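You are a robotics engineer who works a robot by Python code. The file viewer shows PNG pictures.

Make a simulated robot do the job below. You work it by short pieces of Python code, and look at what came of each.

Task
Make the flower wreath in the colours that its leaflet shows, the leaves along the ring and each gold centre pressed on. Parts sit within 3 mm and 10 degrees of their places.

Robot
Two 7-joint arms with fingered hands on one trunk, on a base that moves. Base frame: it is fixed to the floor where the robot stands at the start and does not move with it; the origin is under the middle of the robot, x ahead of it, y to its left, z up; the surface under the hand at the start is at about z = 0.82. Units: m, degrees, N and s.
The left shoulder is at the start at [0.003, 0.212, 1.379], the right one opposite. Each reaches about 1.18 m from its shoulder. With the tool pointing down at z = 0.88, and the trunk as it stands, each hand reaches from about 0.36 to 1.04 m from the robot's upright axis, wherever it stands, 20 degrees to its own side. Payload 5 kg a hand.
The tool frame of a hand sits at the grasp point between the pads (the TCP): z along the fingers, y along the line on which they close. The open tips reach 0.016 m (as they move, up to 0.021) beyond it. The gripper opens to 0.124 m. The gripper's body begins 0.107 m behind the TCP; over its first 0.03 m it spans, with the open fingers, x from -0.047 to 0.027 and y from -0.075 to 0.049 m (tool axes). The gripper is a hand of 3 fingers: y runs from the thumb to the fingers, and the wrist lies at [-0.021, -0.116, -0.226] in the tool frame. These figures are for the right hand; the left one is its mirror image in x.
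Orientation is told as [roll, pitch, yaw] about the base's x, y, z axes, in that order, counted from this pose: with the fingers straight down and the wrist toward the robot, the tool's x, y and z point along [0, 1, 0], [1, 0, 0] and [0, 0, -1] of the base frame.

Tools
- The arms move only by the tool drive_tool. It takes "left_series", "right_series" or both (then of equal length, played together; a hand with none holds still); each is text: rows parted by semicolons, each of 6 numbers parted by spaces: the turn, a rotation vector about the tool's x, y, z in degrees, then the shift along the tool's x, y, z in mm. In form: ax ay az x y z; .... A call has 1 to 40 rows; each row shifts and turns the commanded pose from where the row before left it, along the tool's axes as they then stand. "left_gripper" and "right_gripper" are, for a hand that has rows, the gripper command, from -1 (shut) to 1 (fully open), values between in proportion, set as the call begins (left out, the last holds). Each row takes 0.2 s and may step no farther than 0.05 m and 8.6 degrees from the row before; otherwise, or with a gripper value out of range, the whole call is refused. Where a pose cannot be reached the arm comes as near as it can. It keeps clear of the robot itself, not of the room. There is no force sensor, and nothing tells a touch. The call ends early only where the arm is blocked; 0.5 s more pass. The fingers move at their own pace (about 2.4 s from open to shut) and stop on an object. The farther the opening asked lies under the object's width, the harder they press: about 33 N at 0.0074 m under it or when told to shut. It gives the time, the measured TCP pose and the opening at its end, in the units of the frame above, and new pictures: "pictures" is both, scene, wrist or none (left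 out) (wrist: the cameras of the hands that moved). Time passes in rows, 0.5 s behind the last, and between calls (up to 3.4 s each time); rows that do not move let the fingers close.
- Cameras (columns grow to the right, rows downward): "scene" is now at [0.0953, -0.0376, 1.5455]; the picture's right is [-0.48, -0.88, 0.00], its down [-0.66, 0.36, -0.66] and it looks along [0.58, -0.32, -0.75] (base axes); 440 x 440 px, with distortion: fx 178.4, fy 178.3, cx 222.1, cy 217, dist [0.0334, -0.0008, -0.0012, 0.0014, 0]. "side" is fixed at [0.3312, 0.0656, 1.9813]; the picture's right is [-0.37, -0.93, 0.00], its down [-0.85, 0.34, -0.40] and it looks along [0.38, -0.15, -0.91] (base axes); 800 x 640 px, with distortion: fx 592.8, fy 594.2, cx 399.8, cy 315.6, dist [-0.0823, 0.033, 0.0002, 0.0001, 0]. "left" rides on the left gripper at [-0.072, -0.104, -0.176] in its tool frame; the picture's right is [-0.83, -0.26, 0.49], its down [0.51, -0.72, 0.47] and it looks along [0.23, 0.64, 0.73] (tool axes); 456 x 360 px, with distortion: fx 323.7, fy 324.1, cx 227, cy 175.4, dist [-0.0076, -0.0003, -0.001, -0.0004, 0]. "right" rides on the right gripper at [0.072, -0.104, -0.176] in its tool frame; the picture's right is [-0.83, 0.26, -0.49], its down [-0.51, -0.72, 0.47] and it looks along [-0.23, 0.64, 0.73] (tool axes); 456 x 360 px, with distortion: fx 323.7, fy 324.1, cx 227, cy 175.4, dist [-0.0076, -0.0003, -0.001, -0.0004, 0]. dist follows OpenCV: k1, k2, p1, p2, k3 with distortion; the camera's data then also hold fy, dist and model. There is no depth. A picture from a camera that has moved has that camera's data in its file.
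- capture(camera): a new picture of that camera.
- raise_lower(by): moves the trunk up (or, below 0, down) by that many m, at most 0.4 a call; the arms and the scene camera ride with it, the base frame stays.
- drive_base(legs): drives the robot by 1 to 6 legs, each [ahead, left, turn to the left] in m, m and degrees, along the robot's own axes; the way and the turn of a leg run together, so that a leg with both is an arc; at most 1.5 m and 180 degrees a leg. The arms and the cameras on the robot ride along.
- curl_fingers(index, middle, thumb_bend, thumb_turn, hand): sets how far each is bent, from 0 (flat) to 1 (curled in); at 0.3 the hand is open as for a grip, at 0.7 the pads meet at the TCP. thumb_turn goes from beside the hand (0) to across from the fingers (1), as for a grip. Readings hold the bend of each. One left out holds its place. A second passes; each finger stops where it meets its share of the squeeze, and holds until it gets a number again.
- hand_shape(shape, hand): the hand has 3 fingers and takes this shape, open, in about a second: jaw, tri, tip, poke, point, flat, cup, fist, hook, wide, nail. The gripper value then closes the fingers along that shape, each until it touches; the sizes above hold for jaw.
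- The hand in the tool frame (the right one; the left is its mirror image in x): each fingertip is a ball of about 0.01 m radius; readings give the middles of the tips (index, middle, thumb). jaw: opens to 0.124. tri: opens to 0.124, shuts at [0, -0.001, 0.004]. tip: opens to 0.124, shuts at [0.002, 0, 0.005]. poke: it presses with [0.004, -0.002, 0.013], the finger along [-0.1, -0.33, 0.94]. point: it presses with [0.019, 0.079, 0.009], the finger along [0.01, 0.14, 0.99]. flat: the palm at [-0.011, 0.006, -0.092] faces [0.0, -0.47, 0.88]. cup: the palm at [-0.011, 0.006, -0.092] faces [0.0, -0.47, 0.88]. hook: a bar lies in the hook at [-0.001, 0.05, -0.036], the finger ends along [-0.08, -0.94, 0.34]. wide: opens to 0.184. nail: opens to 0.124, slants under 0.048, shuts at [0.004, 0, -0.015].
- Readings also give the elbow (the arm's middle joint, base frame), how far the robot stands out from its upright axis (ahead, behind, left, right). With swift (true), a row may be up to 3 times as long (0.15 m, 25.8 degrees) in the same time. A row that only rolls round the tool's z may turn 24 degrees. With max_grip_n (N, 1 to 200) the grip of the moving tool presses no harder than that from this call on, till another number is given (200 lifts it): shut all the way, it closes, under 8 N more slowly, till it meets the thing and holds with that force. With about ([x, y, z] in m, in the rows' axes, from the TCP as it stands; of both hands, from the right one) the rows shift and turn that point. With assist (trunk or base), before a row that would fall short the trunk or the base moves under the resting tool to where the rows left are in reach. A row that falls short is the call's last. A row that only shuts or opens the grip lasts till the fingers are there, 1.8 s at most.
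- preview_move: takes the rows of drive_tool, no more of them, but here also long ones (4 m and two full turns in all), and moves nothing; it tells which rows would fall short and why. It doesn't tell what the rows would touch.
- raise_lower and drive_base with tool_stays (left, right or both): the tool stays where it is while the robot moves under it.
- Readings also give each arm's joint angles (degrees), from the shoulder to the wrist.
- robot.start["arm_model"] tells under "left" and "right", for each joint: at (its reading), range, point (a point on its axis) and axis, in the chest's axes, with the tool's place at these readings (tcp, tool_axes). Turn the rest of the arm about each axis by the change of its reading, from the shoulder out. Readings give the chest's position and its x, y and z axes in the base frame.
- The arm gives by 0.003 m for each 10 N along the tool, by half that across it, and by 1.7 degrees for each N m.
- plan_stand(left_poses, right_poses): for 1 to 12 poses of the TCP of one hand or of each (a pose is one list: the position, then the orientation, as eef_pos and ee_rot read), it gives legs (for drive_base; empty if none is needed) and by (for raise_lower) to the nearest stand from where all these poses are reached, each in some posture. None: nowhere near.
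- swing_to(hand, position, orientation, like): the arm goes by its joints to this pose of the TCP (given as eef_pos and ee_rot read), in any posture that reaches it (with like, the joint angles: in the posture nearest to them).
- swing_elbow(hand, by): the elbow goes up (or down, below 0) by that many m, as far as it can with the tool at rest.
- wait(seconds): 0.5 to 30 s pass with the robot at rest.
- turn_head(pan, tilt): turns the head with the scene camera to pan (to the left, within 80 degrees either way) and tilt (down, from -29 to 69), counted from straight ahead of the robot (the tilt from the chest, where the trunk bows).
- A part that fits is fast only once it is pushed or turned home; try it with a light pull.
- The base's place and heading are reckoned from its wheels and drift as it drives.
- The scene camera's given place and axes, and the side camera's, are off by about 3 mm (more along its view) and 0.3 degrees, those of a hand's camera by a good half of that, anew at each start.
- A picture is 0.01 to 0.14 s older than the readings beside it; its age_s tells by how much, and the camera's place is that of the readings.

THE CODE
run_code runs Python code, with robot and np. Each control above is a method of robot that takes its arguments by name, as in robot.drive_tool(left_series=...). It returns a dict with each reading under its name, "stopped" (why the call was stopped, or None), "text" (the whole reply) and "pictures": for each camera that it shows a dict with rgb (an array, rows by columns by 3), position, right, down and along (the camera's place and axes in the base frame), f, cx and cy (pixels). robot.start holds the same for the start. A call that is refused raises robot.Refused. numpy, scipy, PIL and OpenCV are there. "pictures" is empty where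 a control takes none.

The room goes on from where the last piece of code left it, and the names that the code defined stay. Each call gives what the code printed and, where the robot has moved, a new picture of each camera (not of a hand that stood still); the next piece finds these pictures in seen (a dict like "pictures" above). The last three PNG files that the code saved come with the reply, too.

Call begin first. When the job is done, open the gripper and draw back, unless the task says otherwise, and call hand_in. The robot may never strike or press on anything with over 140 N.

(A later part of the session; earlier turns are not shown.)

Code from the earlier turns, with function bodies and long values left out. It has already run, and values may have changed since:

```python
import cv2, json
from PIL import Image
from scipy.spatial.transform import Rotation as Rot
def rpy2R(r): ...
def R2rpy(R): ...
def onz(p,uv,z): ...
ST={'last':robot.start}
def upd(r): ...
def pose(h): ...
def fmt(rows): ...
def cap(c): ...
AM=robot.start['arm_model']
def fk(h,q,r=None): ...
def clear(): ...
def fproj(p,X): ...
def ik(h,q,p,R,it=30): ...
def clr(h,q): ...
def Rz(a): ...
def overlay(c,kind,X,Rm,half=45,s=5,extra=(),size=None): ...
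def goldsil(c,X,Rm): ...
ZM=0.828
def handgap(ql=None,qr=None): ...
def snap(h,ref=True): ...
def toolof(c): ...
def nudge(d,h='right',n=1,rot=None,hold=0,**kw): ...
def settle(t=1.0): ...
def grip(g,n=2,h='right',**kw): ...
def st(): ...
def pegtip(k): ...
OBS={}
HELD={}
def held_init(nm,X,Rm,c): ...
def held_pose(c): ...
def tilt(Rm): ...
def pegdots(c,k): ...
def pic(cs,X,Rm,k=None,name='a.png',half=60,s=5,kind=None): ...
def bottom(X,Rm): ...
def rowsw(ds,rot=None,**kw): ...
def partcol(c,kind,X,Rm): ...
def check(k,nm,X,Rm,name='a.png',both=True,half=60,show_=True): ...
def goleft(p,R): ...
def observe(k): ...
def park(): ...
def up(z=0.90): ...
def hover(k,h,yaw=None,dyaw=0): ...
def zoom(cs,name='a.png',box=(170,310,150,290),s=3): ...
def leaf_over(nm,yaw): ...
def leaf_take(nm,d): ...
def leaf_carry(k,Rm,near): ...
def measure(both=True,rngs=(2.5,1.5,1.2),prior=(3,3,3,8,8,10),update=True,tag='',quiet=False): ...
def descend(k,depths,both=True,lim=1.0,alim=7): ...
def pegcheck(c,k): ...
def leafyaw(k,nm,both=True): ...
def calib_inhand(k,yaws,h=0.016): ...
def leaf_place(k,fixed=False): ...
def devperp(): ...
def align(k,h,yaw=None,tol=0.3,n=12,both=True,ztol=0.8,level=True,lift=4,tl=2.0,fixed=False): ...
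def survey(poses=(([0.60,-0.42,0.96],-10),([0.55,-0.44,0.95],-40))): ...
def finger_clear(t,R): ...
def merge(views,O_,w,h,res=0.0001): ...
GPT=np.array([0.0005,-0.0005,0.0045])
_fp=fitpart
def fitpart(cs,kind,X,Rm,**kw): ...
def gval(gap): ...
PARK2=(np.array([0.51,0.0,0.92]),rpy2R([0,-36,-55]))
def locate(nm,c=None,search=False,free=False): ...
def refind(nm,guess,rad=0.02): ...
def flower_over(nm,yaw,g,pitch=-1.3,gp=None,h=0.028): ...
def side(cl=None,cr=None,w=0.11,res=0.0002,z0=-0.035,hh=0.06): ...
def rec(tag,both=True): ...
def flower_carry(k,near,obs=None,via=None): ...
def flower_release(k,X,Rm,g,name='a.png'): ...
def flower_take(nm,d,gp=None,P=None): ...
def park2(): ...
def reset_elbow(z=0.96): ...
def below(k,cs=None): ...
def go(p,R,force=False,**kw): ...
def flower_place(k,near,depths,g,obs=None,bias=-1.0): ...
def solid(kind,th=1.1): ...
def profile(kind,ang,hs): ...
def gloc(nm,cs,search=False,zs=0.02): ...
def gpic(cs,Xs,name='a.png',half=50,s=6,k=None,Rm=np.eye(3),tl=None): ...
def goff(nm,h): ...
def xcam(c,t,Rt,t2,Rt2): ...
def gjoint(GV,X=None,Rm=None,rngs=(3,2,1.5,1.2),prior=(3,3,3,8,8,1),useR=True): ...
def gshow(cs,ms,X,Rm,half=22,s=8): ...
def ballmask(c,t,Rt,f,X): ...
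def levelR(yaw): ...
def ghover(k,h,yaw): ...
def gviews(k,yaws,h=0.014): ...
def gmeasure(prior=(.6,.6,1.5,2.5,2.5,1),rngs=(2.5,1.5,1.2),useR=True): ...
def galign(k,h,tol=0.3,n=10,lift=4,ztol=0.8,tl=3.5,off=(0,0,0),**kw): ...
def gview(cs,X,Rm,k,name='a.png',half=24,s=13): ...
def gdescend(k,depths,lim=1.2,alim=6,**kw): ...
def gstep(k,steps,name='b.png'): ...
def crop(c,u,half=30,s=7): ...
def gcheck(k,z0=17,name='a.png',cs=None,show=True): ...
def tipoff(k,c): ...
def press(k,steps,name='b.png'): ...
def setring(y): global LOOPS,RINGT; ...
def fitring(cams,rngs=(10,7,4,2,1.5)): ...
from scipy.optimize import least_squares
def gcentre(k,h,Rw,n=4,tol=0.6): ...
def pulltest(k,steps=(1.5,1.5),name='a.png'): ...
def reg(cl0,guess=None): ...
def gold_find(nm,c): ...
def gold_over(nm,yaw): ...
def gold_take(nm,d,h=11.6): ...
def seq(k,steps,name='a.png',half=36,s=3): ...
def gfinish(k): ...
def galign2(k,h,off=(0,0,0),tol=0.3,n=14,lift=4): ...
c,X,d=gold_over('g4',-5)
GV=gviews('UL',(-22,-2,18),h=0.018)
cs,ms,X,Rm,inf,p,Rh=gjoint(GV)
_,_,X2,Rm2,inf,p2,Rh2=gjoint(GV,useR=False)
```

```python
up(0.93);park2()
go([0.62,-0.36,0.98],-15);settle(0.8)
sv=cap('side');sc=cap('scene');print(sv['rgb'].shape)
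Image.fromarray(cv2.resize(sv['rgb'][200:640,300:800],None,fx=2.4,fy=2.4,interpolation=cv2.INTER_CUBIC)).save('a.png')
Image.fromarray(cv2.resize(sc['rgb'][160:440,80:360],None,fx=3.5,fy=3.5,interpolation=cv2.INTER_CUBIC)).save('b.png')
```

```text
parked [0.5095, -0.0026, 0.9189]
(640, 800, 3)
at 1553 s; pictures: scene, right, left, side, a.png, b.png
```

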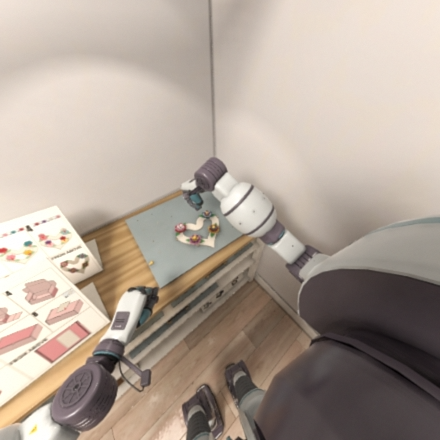

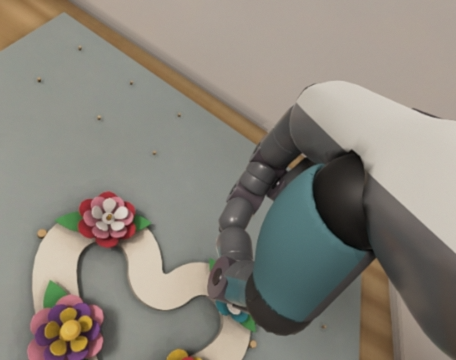

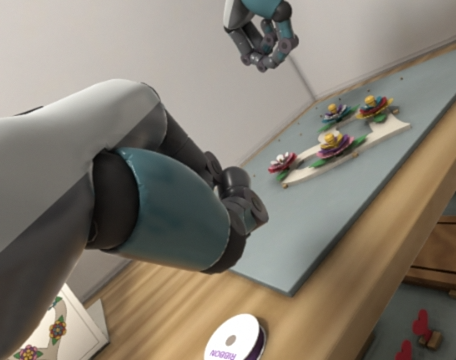

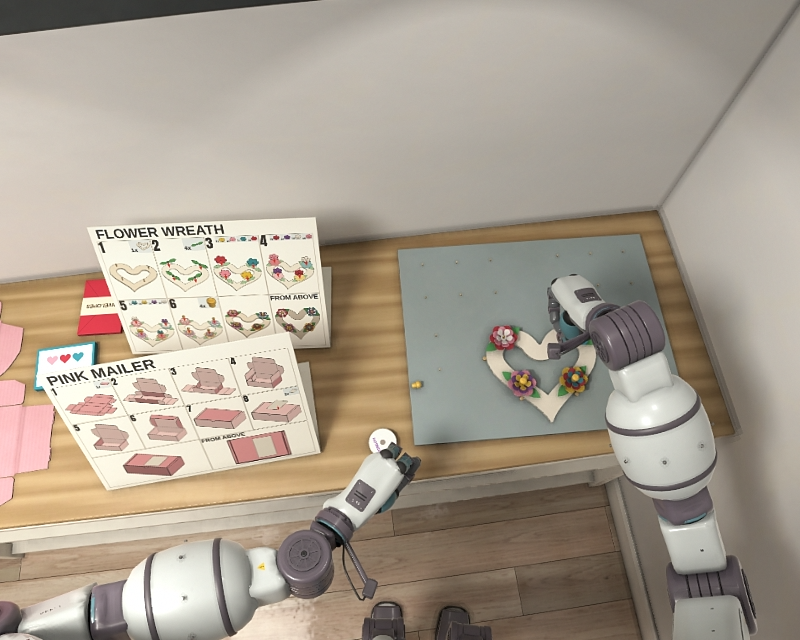

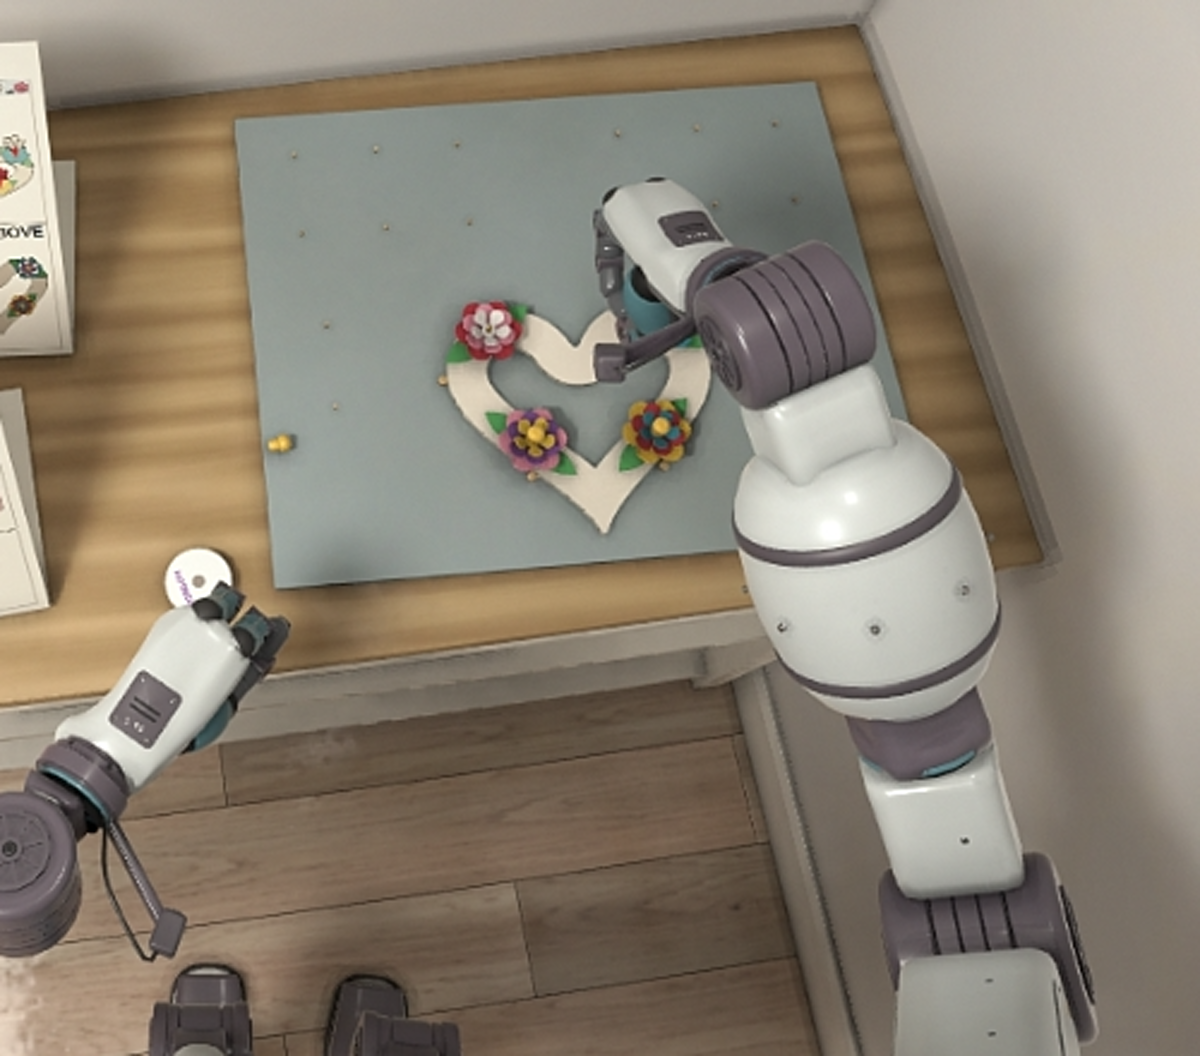

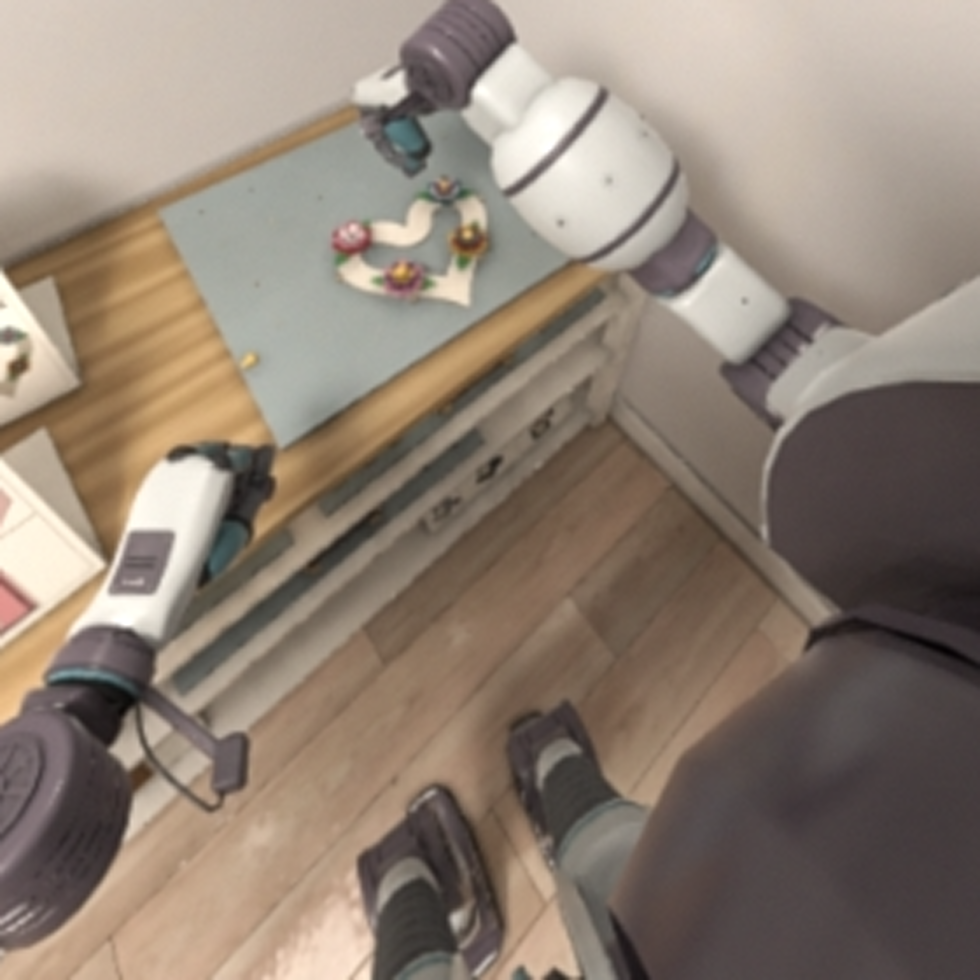

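```python
print(PARK2[0],R2rpy(PARK2[1]),ST['last']['left_eef_pos'])
s_=least_squares(lambda y:fproj(sv,np.r_[y,ZM+0.0065])-np.array([417.0,384.3]),[0.64,-0.1]);print(s_.x)
GL=np.r_[s_.x,ZM+0.0065]
q0=np.array(ST['last']['right_joint angles']);ql0=np.array(ST['last']['left_joint angles'])
Rw=rpy2R([0,0,-5]);qr=ik('right',q0,GL+[0,0,0.05],Rw)
for dp,dy in (([0,0,0],0),([-0.04,0.03,0],0),([-0.04,0.03,0],15),([-0.05,0.05,0],20),([-0.05,0.07,0.0],25),([-0.06,0.09,-0.01],25)):
    R_=Rz(dy)@PARK2[1];q=ik('left',ql0,PARK2[0]+dp,R_)
    print(dp,dy,handgap(q,qr),clr('left',q)['leaflet'],q.round())
```

```text
[0.51 0.   0.92] [  0. -36. -55.] [0.51, -0.0017, 0.9193]
[ 0.6498 -0.0979]
[0, 0, 0] 0 0.041 0.093 [ 12.  61. -63. 138. -44. -42.  82.]
[-0.04, 0.03, 0] 0 0.082 0.107 [  6.  64. -63. 141. -52. -43.  86.]
[-0.04, 0.03, 0] 15 0.084 0.107 [  2.  56. -64. 142. -54. -61.  82.]
[-0.05, 0.05, 0] 20 0.1 0.106 [ -1.  55. -64. 143. -59. -66.  84.]
[-0.05, 0.07, 0.0] 25 0.11 0.099 [ -4.  55. -63. 143. -61. -70.  85.]
[-0.06, 0.09, -0.01] 25 0.133 0.099 [ -7.  57. -63. 143. -65. -70.  89.]
at 1553 s; pictures: none, as the robot has not moved
```

```python
OBS['gl']=(PARK2[0]+[-0.03,0.05,0],Rz(18)@PARK2[1]);print(ik('left',ql0,*OBS['gl']).round())
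goleft(*OBS['gl'])
go(GL+[0.0,-0.02,0.085],-5,grip=-0.5);settle(1.5)
cr,cl=snap('right'),snap('left');print(cr['n'],cl['n'],handgap())
Image.fromarray(np.hstack([crop(c,fproj(c,GL),half=35,s=9) for c in (cr,cl)])).save('a.png')
```

```text
[  1.  58. -63. 142. -55. -63.  85.]
43 106 0.12
at 1558 s; pictures: scene, right, left, side, a.png
```

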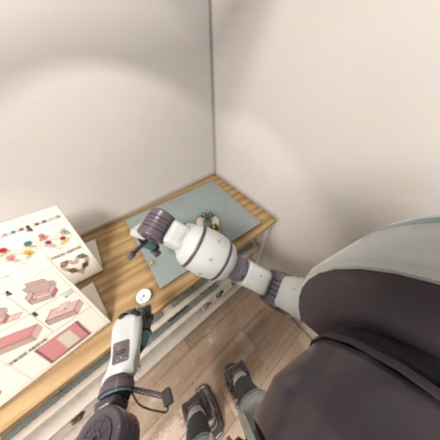

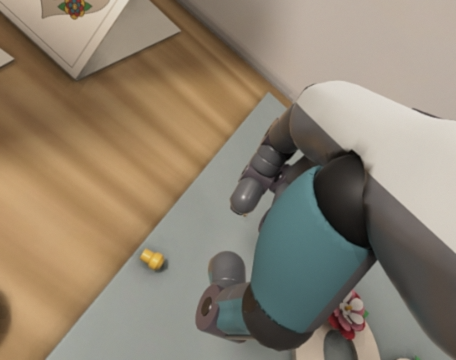

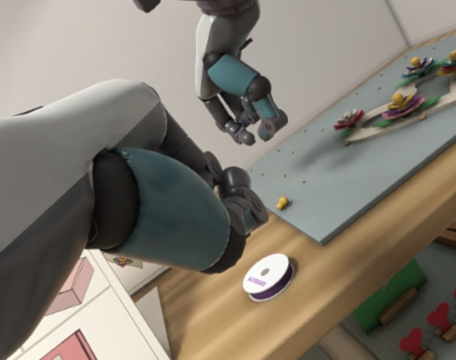

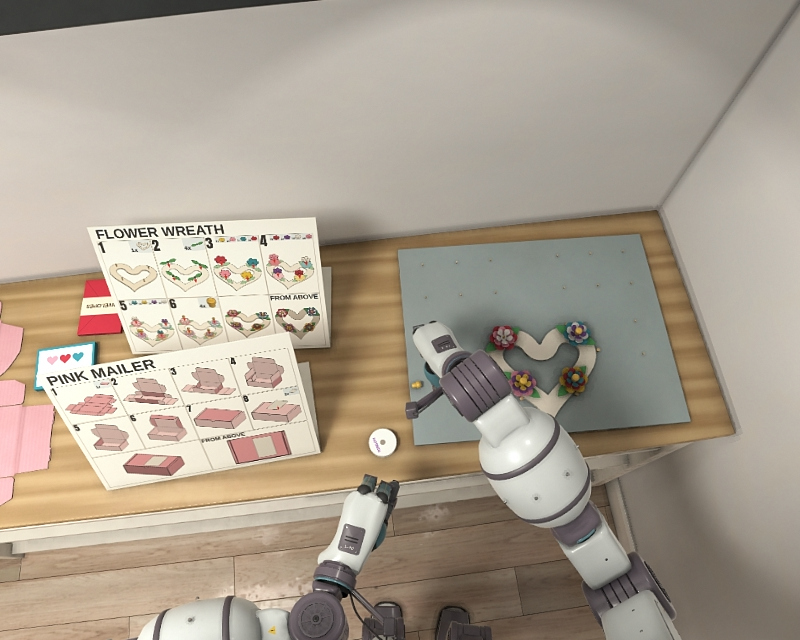

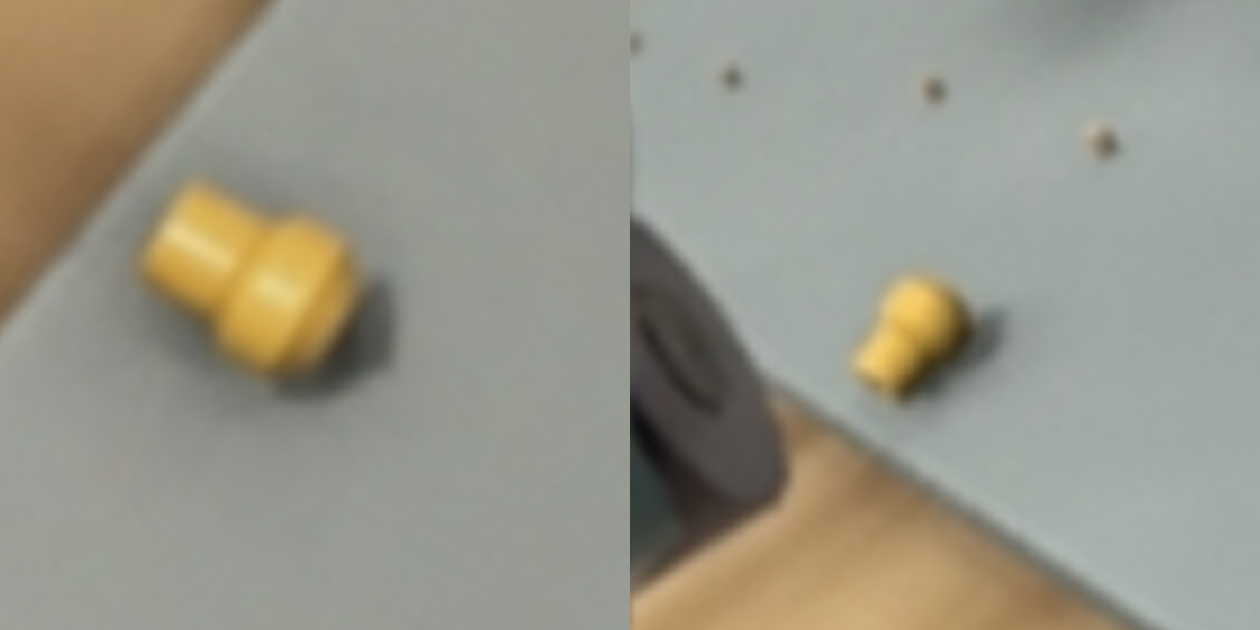

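```python
def lyR(psi,beta=3): return Rz(psi)@Rot.from_euler('y',90-beta,degrees=True).as_matrix()
Rm=lyR(-92);X=GL-Rm[:,2]*0.0095
X,Rm,inf=_fp([cr,cl],'g',X,Rm,rngs=(5,3,2,1.5,1.2),prior=(4,4,0.7,5,5,15))
def axis(Rm): a=Rm[:,2];return np.round([np.degrees(np.arctan2(a[1],a[0])),np.degrees(np.arcsin(a[2]))],1)
print(X*1000,axis(Rm),inf,'head',(X+Rm[:,2]*0.013)*1000)
LYX,LYR=X,Rm
Image.fromarray(np.hstack([overlay(c,'g',X+Rm[:,2]*0.009,Rm,22,12,extra=[(goldsil(c,X,Rm)[::2,3:5],(0,255,255))]) for c in (cr,cl)])).save('a.png')
q0=np.array(ST['last']['right_joint angles']);print(np.array(AM['right']['range']).T,q0)
def rollR(yaw,roll,pitch=0): return Rz(yaw)@Rot.from_euler('x',roll,degrees=True).as_matrix()@rpy2R([0,pitch,0])
def simto(q,p,R):
    _,p0,Ra,_=fk('right',q);rv=Rot.from_matrix(Ra.T@R).as_rotvec()
    for s in np.linspace(0,1,12)[1:]: q=ik('right',q,p0+(np.array(p)-p0)*s,Ra@Rot.from_rotvec(rv*s).as_matrix())
    return q
H_=X+Rm[:,2]*0.013
for r_ in (30,40,45):
    q1=simto(q0,H_,rollR(axis(Rm)[0]+90,r_));c_=clr('right',q1);print(r_,q1.round(),c_['elbow'],c_['wrist'],handgap(None,q1))
    for P_,y_ in (([0.63,-0.19,0.84],-10),([0.63,-0.19,0.84],-30),([0.76,-0.36,0.84],-25),([0.47,-0.47,0.84],-25)):
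        q2=simto(q1,P_,rollR(y_,r_-90));c_=clr('right',q2);print('     ',P_,y_,q2.round(),c_['elbow'],c_['wrist'],handgap(None,q2),c_['leaflet'])
```

```text
[652.7027 -82.007  833.7067] [-102.3    8.4] {'n': [46, 38], 'med': 0.13, 'sd': array([0.15, 0.12, 0.27, 1.55, 4.8 , 1.08])} head [649.9636 -94.5717 835.6109]
[[ -66.  -23. -147.    2. -164. -115. -172.]
 [ 170.  147.  147.  144.  164.  115.  172.]] [ 25.3  13.7 -36.6 116.1  10.1 -87.1  22. ]
30 [ 13.  12. -25. 108.  29. -64.  25.] [ 0.079 -0.214  0.915] [ 0.509 -0.198  1.02 ] 0.123
      [0.63, -0.19, 0.84] -10 [ 30.  12. -62.  97. -41. -99.  15.] [ 0.189 -0.246  0.948] [0.548 0.012 0.971] -0.034 0.042
      [0.63, -0.19, 0.84] -30 [  35.    5.  -61.   86.  -40. -114.   24.] [ 0.249 -0.211  0.963] [0.622 0.028 0.971] -0.009 -0.018
      [0.76, -0.36, 0.84] -25 [ 46.   7. -55.  67. -31. -91.  23.] [ 0.31  -0.265  1.02 ] [ 0.733 -0.144  0.971] 0.152 0.104
      [0.47, -0.47, 0.84] -25 [ 18.  36. -43. 109. -32. -94.  20.] [ 0.02  -0.383  0.992] [ 0.443 -0.254  0.971] 0.199 0.314
40 [ 12.  12. -21. 105.  40. -60.  21.] [ 0.067 -0.211  0.913] [ 0.502 -0.228  0.995] 0.146
      [0.63, -0.19, 0.84] -10 [ 27.  13. -57. 102. -35. -96.  17.] [ 0.172 -0.248  0.943] [ 0.544 -0.013  1.001] -0.009 0.069
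      [0.63, -0.19, 0.84] -30 [  32.    6.  -57.   92.  -36. -110.   27.] [ 0.229 -0.217  0.955] [0.609 0.006 1.001] 0.004 0.012
      [0.76, -0.36, 0.84] -25 [ 44.   9. -50.  72. -26. -89.  24.] [ 0.293 -0.277  1.014] [ 0.722 -0.167  1.001] 0.169 0.134
      [0.47, -0.47, 0.84] -25 [ 15.  37. -36. 112. -24. -90.  21.] [ 0.002 -0.381  0.992] [ 0.432 -0.277  1.001] 0.226 0.342
45 [ 11.  12. -20. 103.  46. -58.  19.] [ 0.063 -0.208  0.912] [ 0.5  -0.24  0.98] 0.157
      [0.63, -0.19, 0.84] -10 [ 26.  13. -54. 104. -31. -94.  17.] [ 0.165 -0.25   0.941] [ 0.541 -0.028  1.015] 0.006 0.084
      [0.63, -0.19, 0.84] -30 [  31.    7.  -54.   94.  -34. -109.   28.] [ 0.218 -0.219  0.951] [ 0.602 -0.007  1.015] 0.012 0.028
      [0.76, -0.36, 0.84] -25 [ 43.  10. -48.  75. -23. -88.  24.] [ 0.285 -0.283  1.011] [ 0.716 -0.18   1.015] 0.178 0.151
      [0.47, -0.47, 0.84] -25 [ 14.  37. -33. 113. -20. -88.  21.] [-0.007 -0.38   0.992] [ 0.426 -0.29   1.015] 0.242 0.358
at 1558 s; pictures: a.png
```

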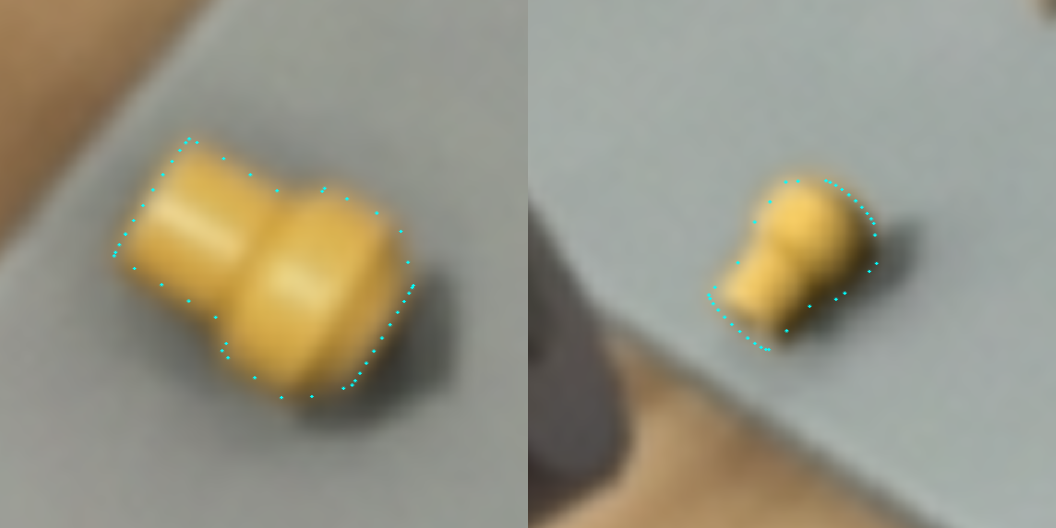

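```python
up(0.93)
upd(robot.hand_shape(shape='tip',hand='right'));grip(-0.6,8,max_grip_n=5);settle(0.8)
print(np.array(ST['last']['right_fingertips'])*1000,ST['last']['right_bend'],ST['last']['right_opening'],GPT)
upd(robot.swing_elbow(hand='right',by=0.06));print(clear())
H_=LYX+LYR[:,2]*0.013
Rp=rollR(-12,38)
go(H_+[0,0,0.05]-Rp@GPT,Rp);settle(1.0);print(clear(),clr('right',ST['last']['right_joint angles']))
cr,cl=snap('right'),snap('left');t,Rt=toolof(cr);print(cr['n'],cl['n'],((np.array(ST['last']['right_fingertips'])@Rt.T+t)-H_)*1000)
Image.fromarray(np.hstack([crop(c,fproj(c,H_+[0,0,0.035]),half=70,s=4) for c in (cr,cl)])).save('a.png')
```

```text
[[  1.9  21.9   4.2]
 [-13.3  -4.3 -57.2]
 [  0.4 -22.3   4.1]] [0.61, 0.93, 0.62, 1.0] 0.0256 [ 0.0005 -0.0005  0.0045]
elbow v -0.299 z 1.002, wrist v 0.007
elbow v -0.297 z 0.960, wrist v -0.093 {'leaflet': np.float64(0.133), 'elbow': array([ 0.081, -0.327,  0.959]), 'ev': np.float64(-0.297), 'eu': np.float64(0.16), 'wrist': array([ 0.502, -0.224,  1.053])}
0 108 [[ 22.0609  -3.5669  51.0907]
 [-14.0708 -46.7723  90.0167]
 [-21.4196   4.4605  50.1346]]
at 1568 s; pictures: scene, right, side, a.png
```

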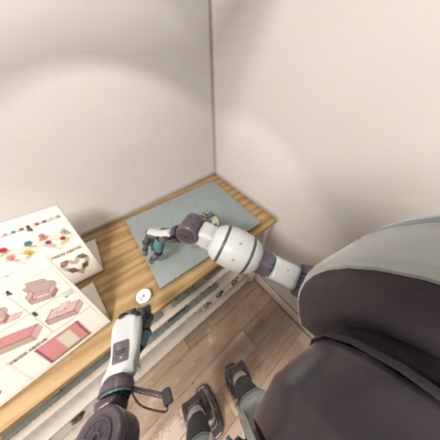

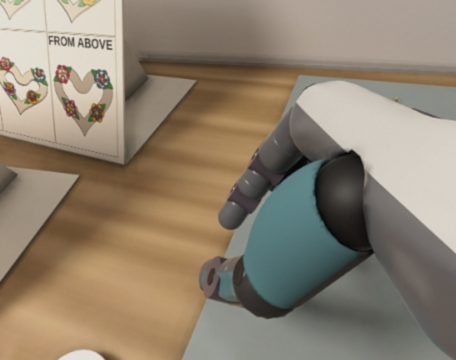

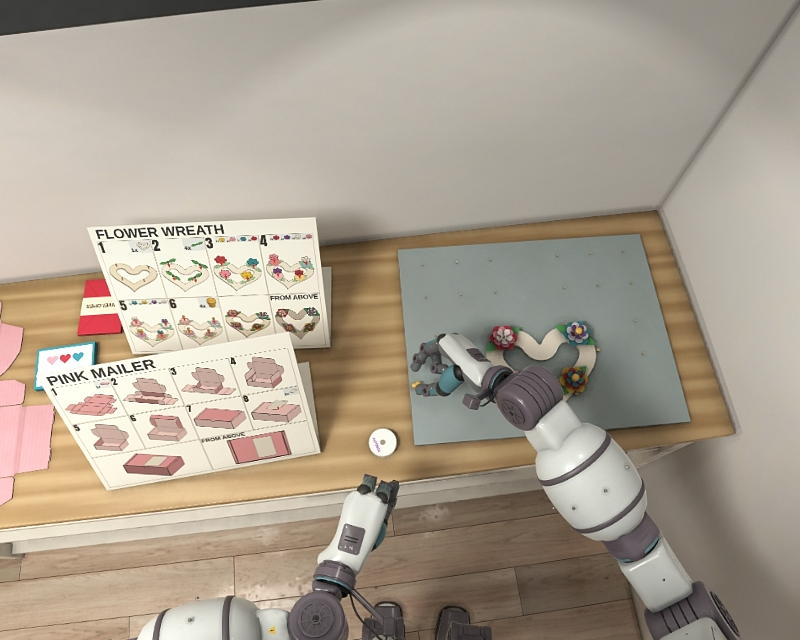

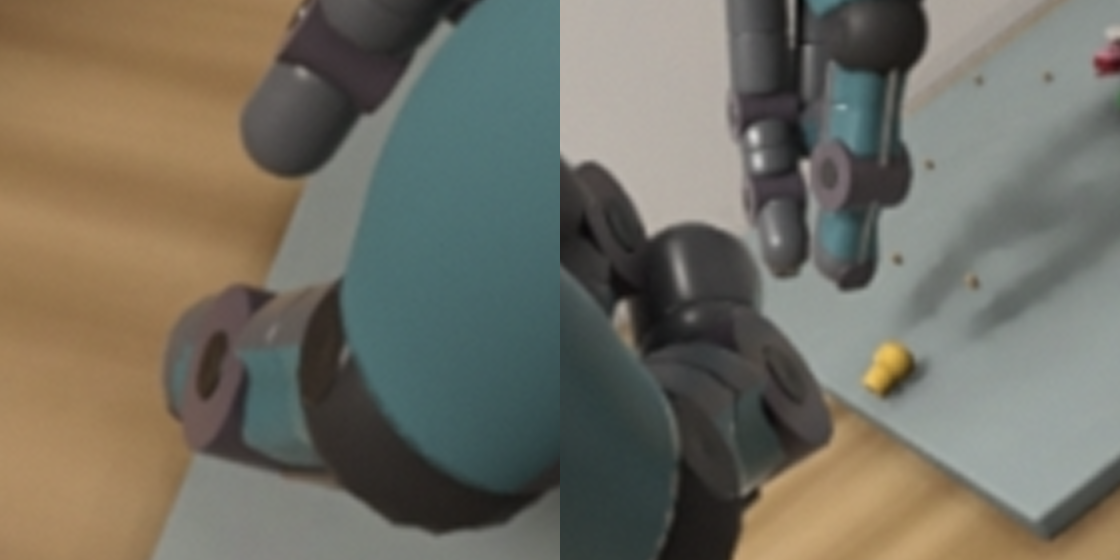

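```python
def lyfit(cs,prior=(4,4,0.1,1,1,5),rngs=(5,3,2,1.5,1.2),X=None,Rm=None):
    X,Rm,inf=_fp(cs,'g',LYX if X is None else X,LYR if Rm is None else Rm,rngs=rngs,prior=prior)
    return X,Rm,inf
def lylook(name='a.png'):
    cs=[snap('right'),snap('left')];t,Rt=toolof(cs[0]);f=np.array(ST['last']['right_fingertips'])[[0,2]]@Rt.T+t;mid=f.mean(0);out=[];ims=[]
    for c in cs:
        X,Rm,inf=lyfit([c]);Hh=X+Rm[:,2]*0.0125;out.append(Hh-mid)
        print('  ',c['hand'],'head-mid',((Hh-mid)*1000).round(1),axis(Rm),inf['n'],inf['med'],'balls over mat',((f[:,2]-ZM)*1000).round(1))
        ex=[(goldsil(c,X,Rm)[::2,3:5],(0,255,255))]
        for b in f:
            a=b-c['position'];a/=np.linalg.norm(a);e1=np.cross(a,[0,0,1]);e1/=np.linalg.norm(e1);e2=np.cross(a,e1)
            th=np.linspace(0,2*np.pi,30);ex.append((fproj(c,b+0.01*(np.outer(np.cos(th),e1)+np.outer(np.sin(th),e2))),(255,0,255)))
        ims.append(overlay(c,'g',Hh+[0,0,0.008],Rm,45,7,extra=ex))
    Image.fromarray(np.hstack(ims)).save(name);return cs,out
LYX[2]-=0.0005
nudge([0,0,-32],n=5);settle(1.0)
cs,out=lylook()
```

```text
right head-mid [  1.3  -1.2 -20.6] [-101.7    8.3] [21] 0.11 balls over mat [28.1 27.2]
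   left head-mid [  1.8  -2.7 -20.6] [-102.5    8.5] [25] 0.21 balls over mat [28.1 27.2]
at 1570 s; pictures: scene, right, side, a.png
```

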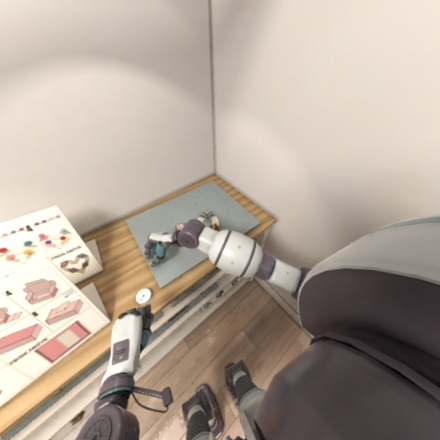

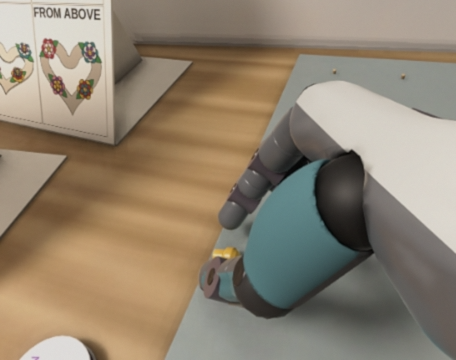

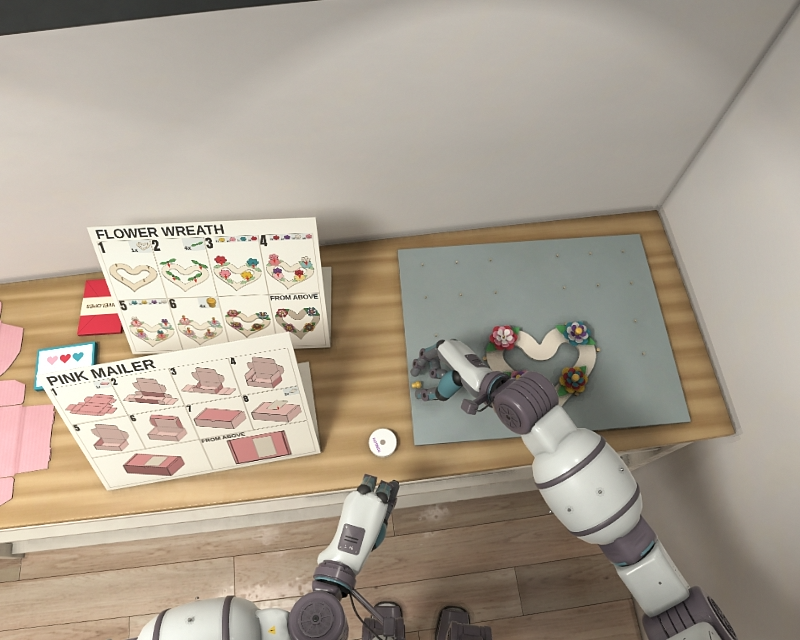

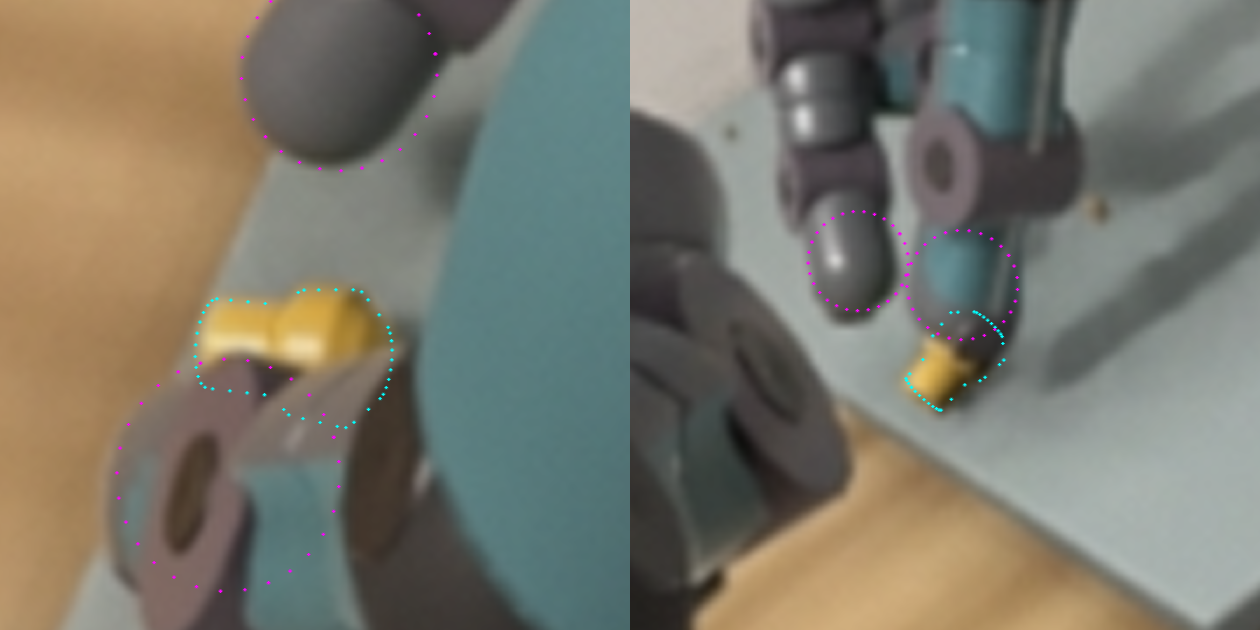

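```python
nudge([1.3,-1.5,-11],n=4);settle(0.8)
cs,out=lylook()
d=out[0]*1000
nudge([d[0]*.7,d[1]*.7,d[2]+5.3],n=3);settle(0.8)
cs,out=lylook();st()
```

```text
right head-mid [ 1.3 -0.9 -9.5] [-99.3   8.6] [36] 0.16 balls over mat [17.1 16.1]
   left head-mid [ 0.8 -2.5 -9.5] [-102.6    8.6] [21] 0.23 balls over mat [17.1 16.1]
   right head-mid [ 1.   0.9 -8.2] [-101.1    8.9] [58] 0.1 balls over mat [14.9 15.8]
   left head-mid [ 0.1 -0.1 -8.2] [-103.6    8.8] [23] 0.23 balls over mat [14.9 15.8]
  pos [0.6503, -0.0996, 0.8451] [38.0, 0.0, -12.0] open 27.5 idx [ 1.9 21.9  4.2] thb [  1.2 -23.1   2.5]
at 1574 s; pictures: scene, right, side, a.png
```

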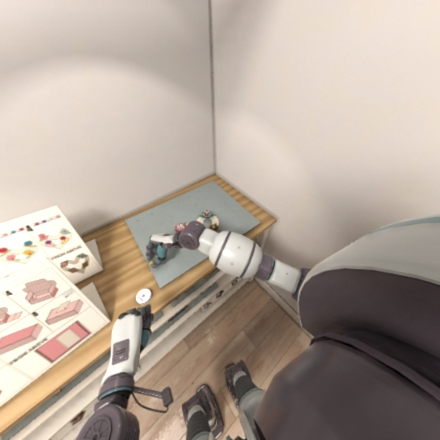

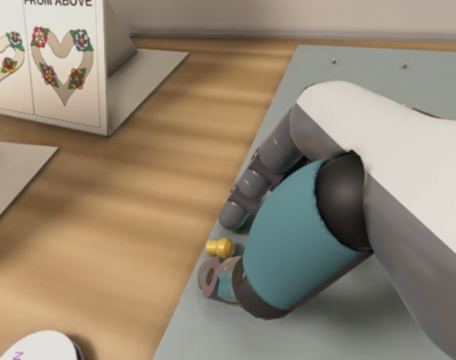

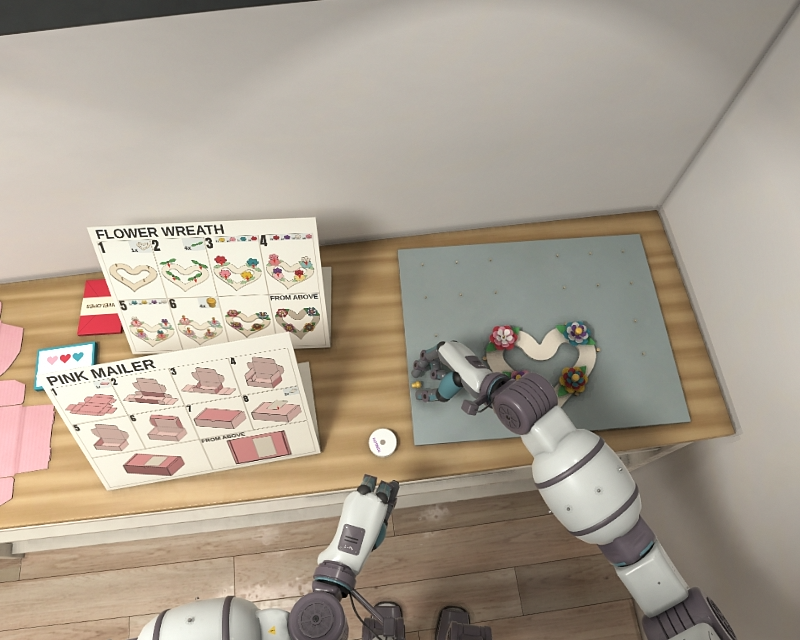

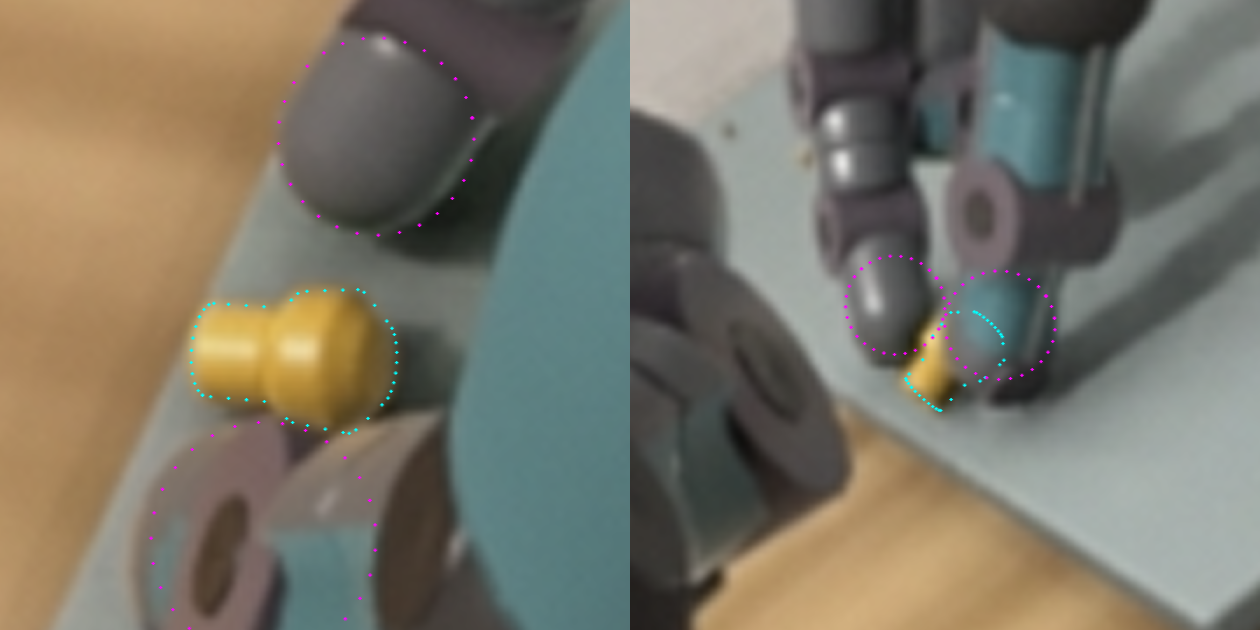

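```python
nudge([0.5,0.3,2.0],n=2);settle(0.8)
cs,out=lylook();st()
ims=[crop(cs[0],(224,243),half=28,s=5)];iml=[crop(cs[1],fproj(cs[1],H_),half=28,s=5)]
def both():
    ims.append(crop(snap('right',False),(224,243),half=28,s=5));iml.append(crop(snap('left',False),fproj(cs[1],H_),half=28,s=5))
grip(-0.72,2,max_grip_n=5);st();grip(-0.95,3,max_grip_n=5);settle(1);st();both()
nudge([0,0,4],n=4);settle(0.8);st();both()
settle(4);st();both()
Image.fromarray(np.vstack([np.hstack(ims),np.hstack(iml)])).save('b.png')
```

```text
right head-mid [-0.1  1.  -8.2] [-103.4    8.5] [38] 0.09 balls over mat [15.9 14.6]
   left head-mid [-1.7  0.8 -8.2] [-103.     8.6] [21] 0.13 balls over mat [15.9 14.6]
  pos [0.6491, -0.0978, 0.8474] [38.0, 0.0, -12.1] open 23.1 idx [ 1.9 21.9  4.2] thb [ -0.4 -22.4   4.1]
  pos [0.6496, -0.0983, 0.8467] [38.0, -0.1, -12.0] open 14.4 idx [ 2.6 18.8  6.1] thb [  0.3 -18.6   4.5]
  pos [0.6494, -0.0983, 0.8466] [38.0, -0.1, -12.0] open 6.3 idx [ 2.  12.1  5.1] thb [  1.3 -13.2   3.8]
  pos [0.6508, -0.0996, 0.85] [38.0, -0.1, -12.0] open 5.5 idx [ 2.6 13.   6.1] thb [  0.8 -13.9   3.4]
  pos [0.6507, -0.0995, 0.8499] [38.0, -0.1, -12.0] open 5.1 idx [ 3.2 11.9  6.1] thb [  1.1 -14.1   3.5]
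at 1585 s; pictures: scene, right, side, a.png, b.png
```

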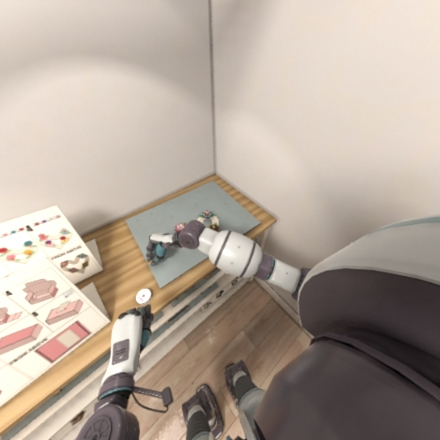

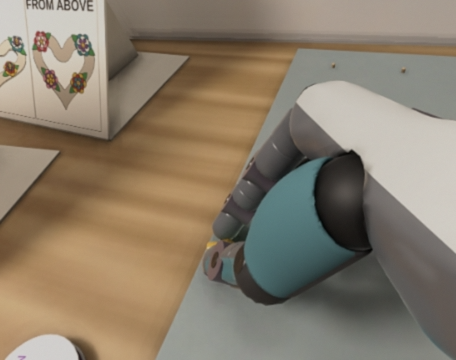

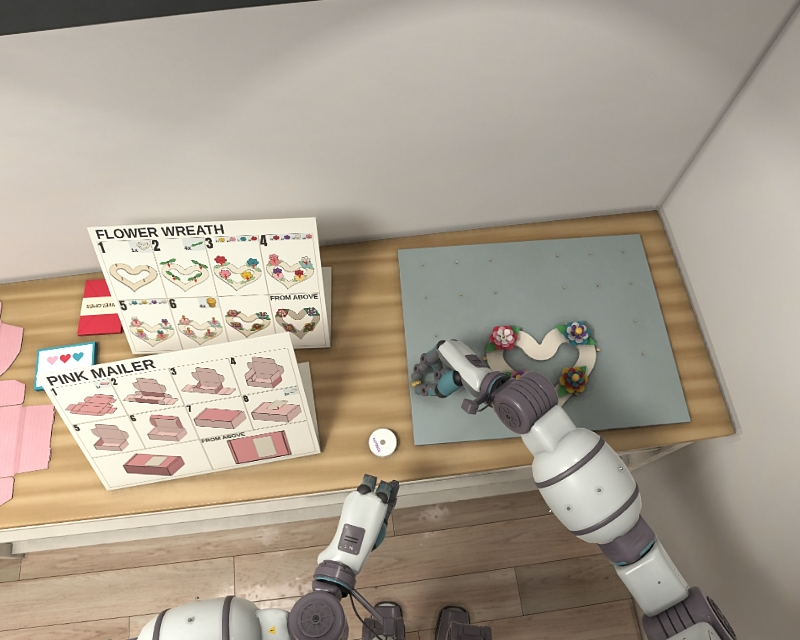

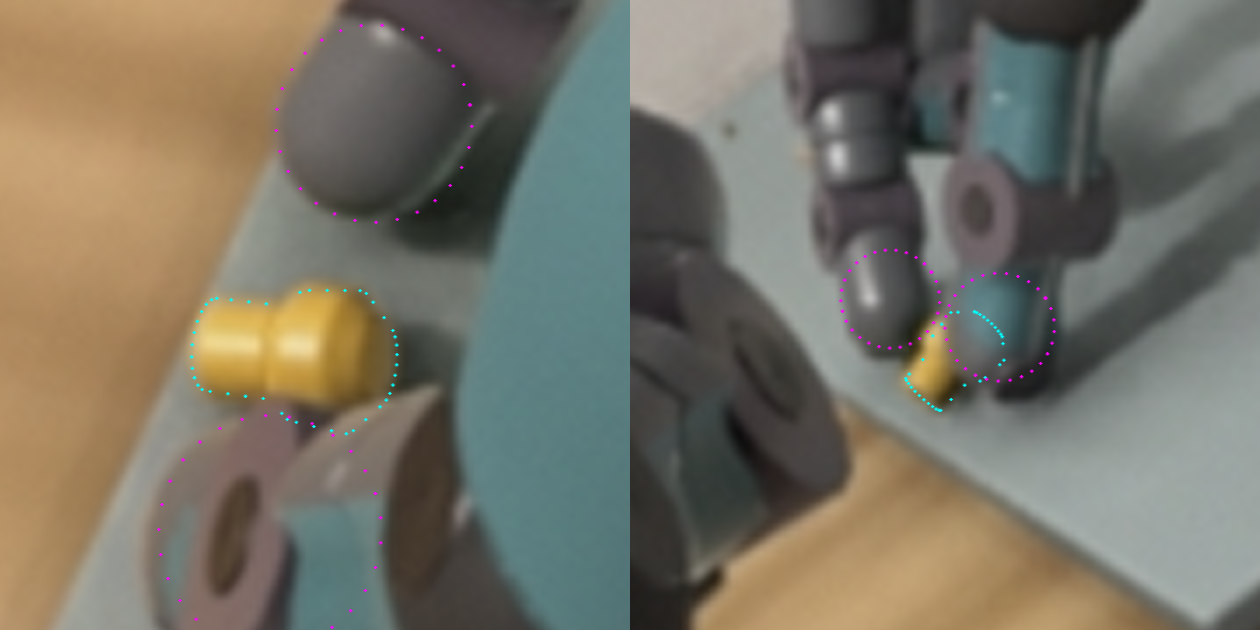

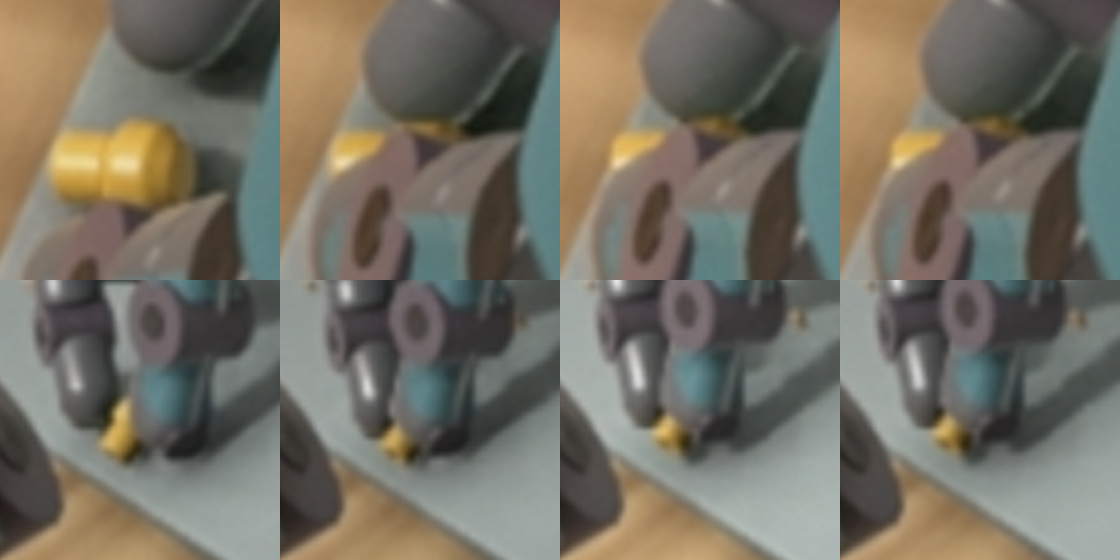

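```python
POSTS=np.array([onz(sv,np.array(u,float),ZM+0.003)[:2] for u in [(422,264),(457,261),(490,260),(425,297),(461,294),(495,293),(436,335),(440,369),(558,255),(590,253),(623,251),(598,285),(631,283),(562,288),(472,323),(448,379)]]);print(POSTS.round(3))
q0=np.array(ST['last']['right_joint angles'])
for P_,y_ in (([0.70,-0.205,0.845],-12),([0.70,-0.205,0.845],0),([0.76,-0.30,0.845],-12),([0.755,-0.36,0.845],-15)):
    q2=simto(q0,P_,rollR(y_,-44));c_=clr('right',q2);print(P_,y_,'post %.3f'%np.linalg.norm(POSTS-P_[:2],axis=1).min(),q2.round(),c_['elbow'],c_['wrist'],handgap(None,q2),c_['leaflet'])
```

```text
[[ 0.902 -0.213]
 [ 0.88  -0.288]
 [ 0.856 -0.358]
 [ 0.825 -0.188]
 [ 0.803 -0.263]
 [ 0.778 -0.333]
 [ 0.735 -0.176]
 [ 0.663 -0.154]
 [ 0.811 -0.505]
 [ 0.79  -0.576]
 [ 0.767 -0.649]
 [ 0.712 -0.553]
 [ 0.69  -0.624]
 [ 0.735 -0.475]
 [ 0.732 -0.257]
 [ 0.638 -0.161]]
[0.7, -0.205, 0.845] -12 post 0.046 [ 43.  15. -66.  94. -16. -96.  30.] [ 0.26  -0.305  1.007] [ 0.616 -0.043  1.022] 0.062 0.05
[0.7, -0.205, 0.845] 0 post 0.046 [ 41.  19. -66.  99. -15. -87.  23.] [ 0.23  -0.329  1.005] [ 0.584 -0.064  1.022] 0.061 0.085
[0.76, -0.3, 0.845] -12 post 0.038 [ 47.  17. -63.  84. -12. -86.  27.] [ 0.278 -0.333  1.036] [ 0.676 -0.138  1.022] 0.158 0.121
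[0.755, -0.36, 0.845] -15 post 0.036 [ 48.  20. -61.  82. -10. -84.  27.] [ 0.268 -0.355  1.045] [ 0.68  -0.194  1.022] 0.202 0.175
at 1585 s; pictures: none, as the robot has not moved
```

```python
GPQ=np.array([0.0015,-0.0005,0.0047])
def slow(p,R,gp=GPQ,mm=4,deg=3):
    p0,Ra=pose('right');g0=p0+Ra@gp;rv=Rot.from_matrix(Ra.T@R).as_rotvec(degrees=True);d=(np.array(p)-g0)*1000
    n=max(1,int(np.ceil(max(np.linalg.norm(d)/mm,np.linalg.norm(rv)/deg))));assert n<=40,n
    rows=[];Rr=Ra
    for i in range(n): rows.append(list(rv/n)+list(Rr.T@d/n));Rr=Rr@Rot.from_rotvec(np.radians(rv/n)).as_matrix()
    upd(robot.drive_tool(right_series=fmt(rows),about=list(gp)));p1,R1_=pose('right');print('  at',((p1+R1_@gp)*1000).round(1),ST['last']['right_ee_rot'],'open',ST['last']['right_opening'],ST['last']['stopped'])
p0,Ra=pose('right');g0=p0+Ra@GPQ
slow(g0+[0,0,0.008],Ra,mm=2)
a1=snap('right',False)
slow(g0+[0.004,-0.012,0.010],rollR(-8,0));settle(0.6)
cs=[snap('right'),snap('left')];t,Rt=toolof(cs[0])
Image.fromarray(np.hstack([crop(a1,(224,243),half=28,s=7),crop(cs[0],(224,243),half=28,s=7),crop(cs[1],fproj(cs[1],t+Rt@GPQ),half=28,s=7)])).save('a.png')
```

```text
at [651.  -93.6 854.6] [38.0, -0.2, -12.0] open 0.0049 None
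  at [ 656.9 -109.5  855.4] [0.4, 0.4, -8.0] open 0.0053 None
at 1590 s; pictures: scene, right, side, a.png
```

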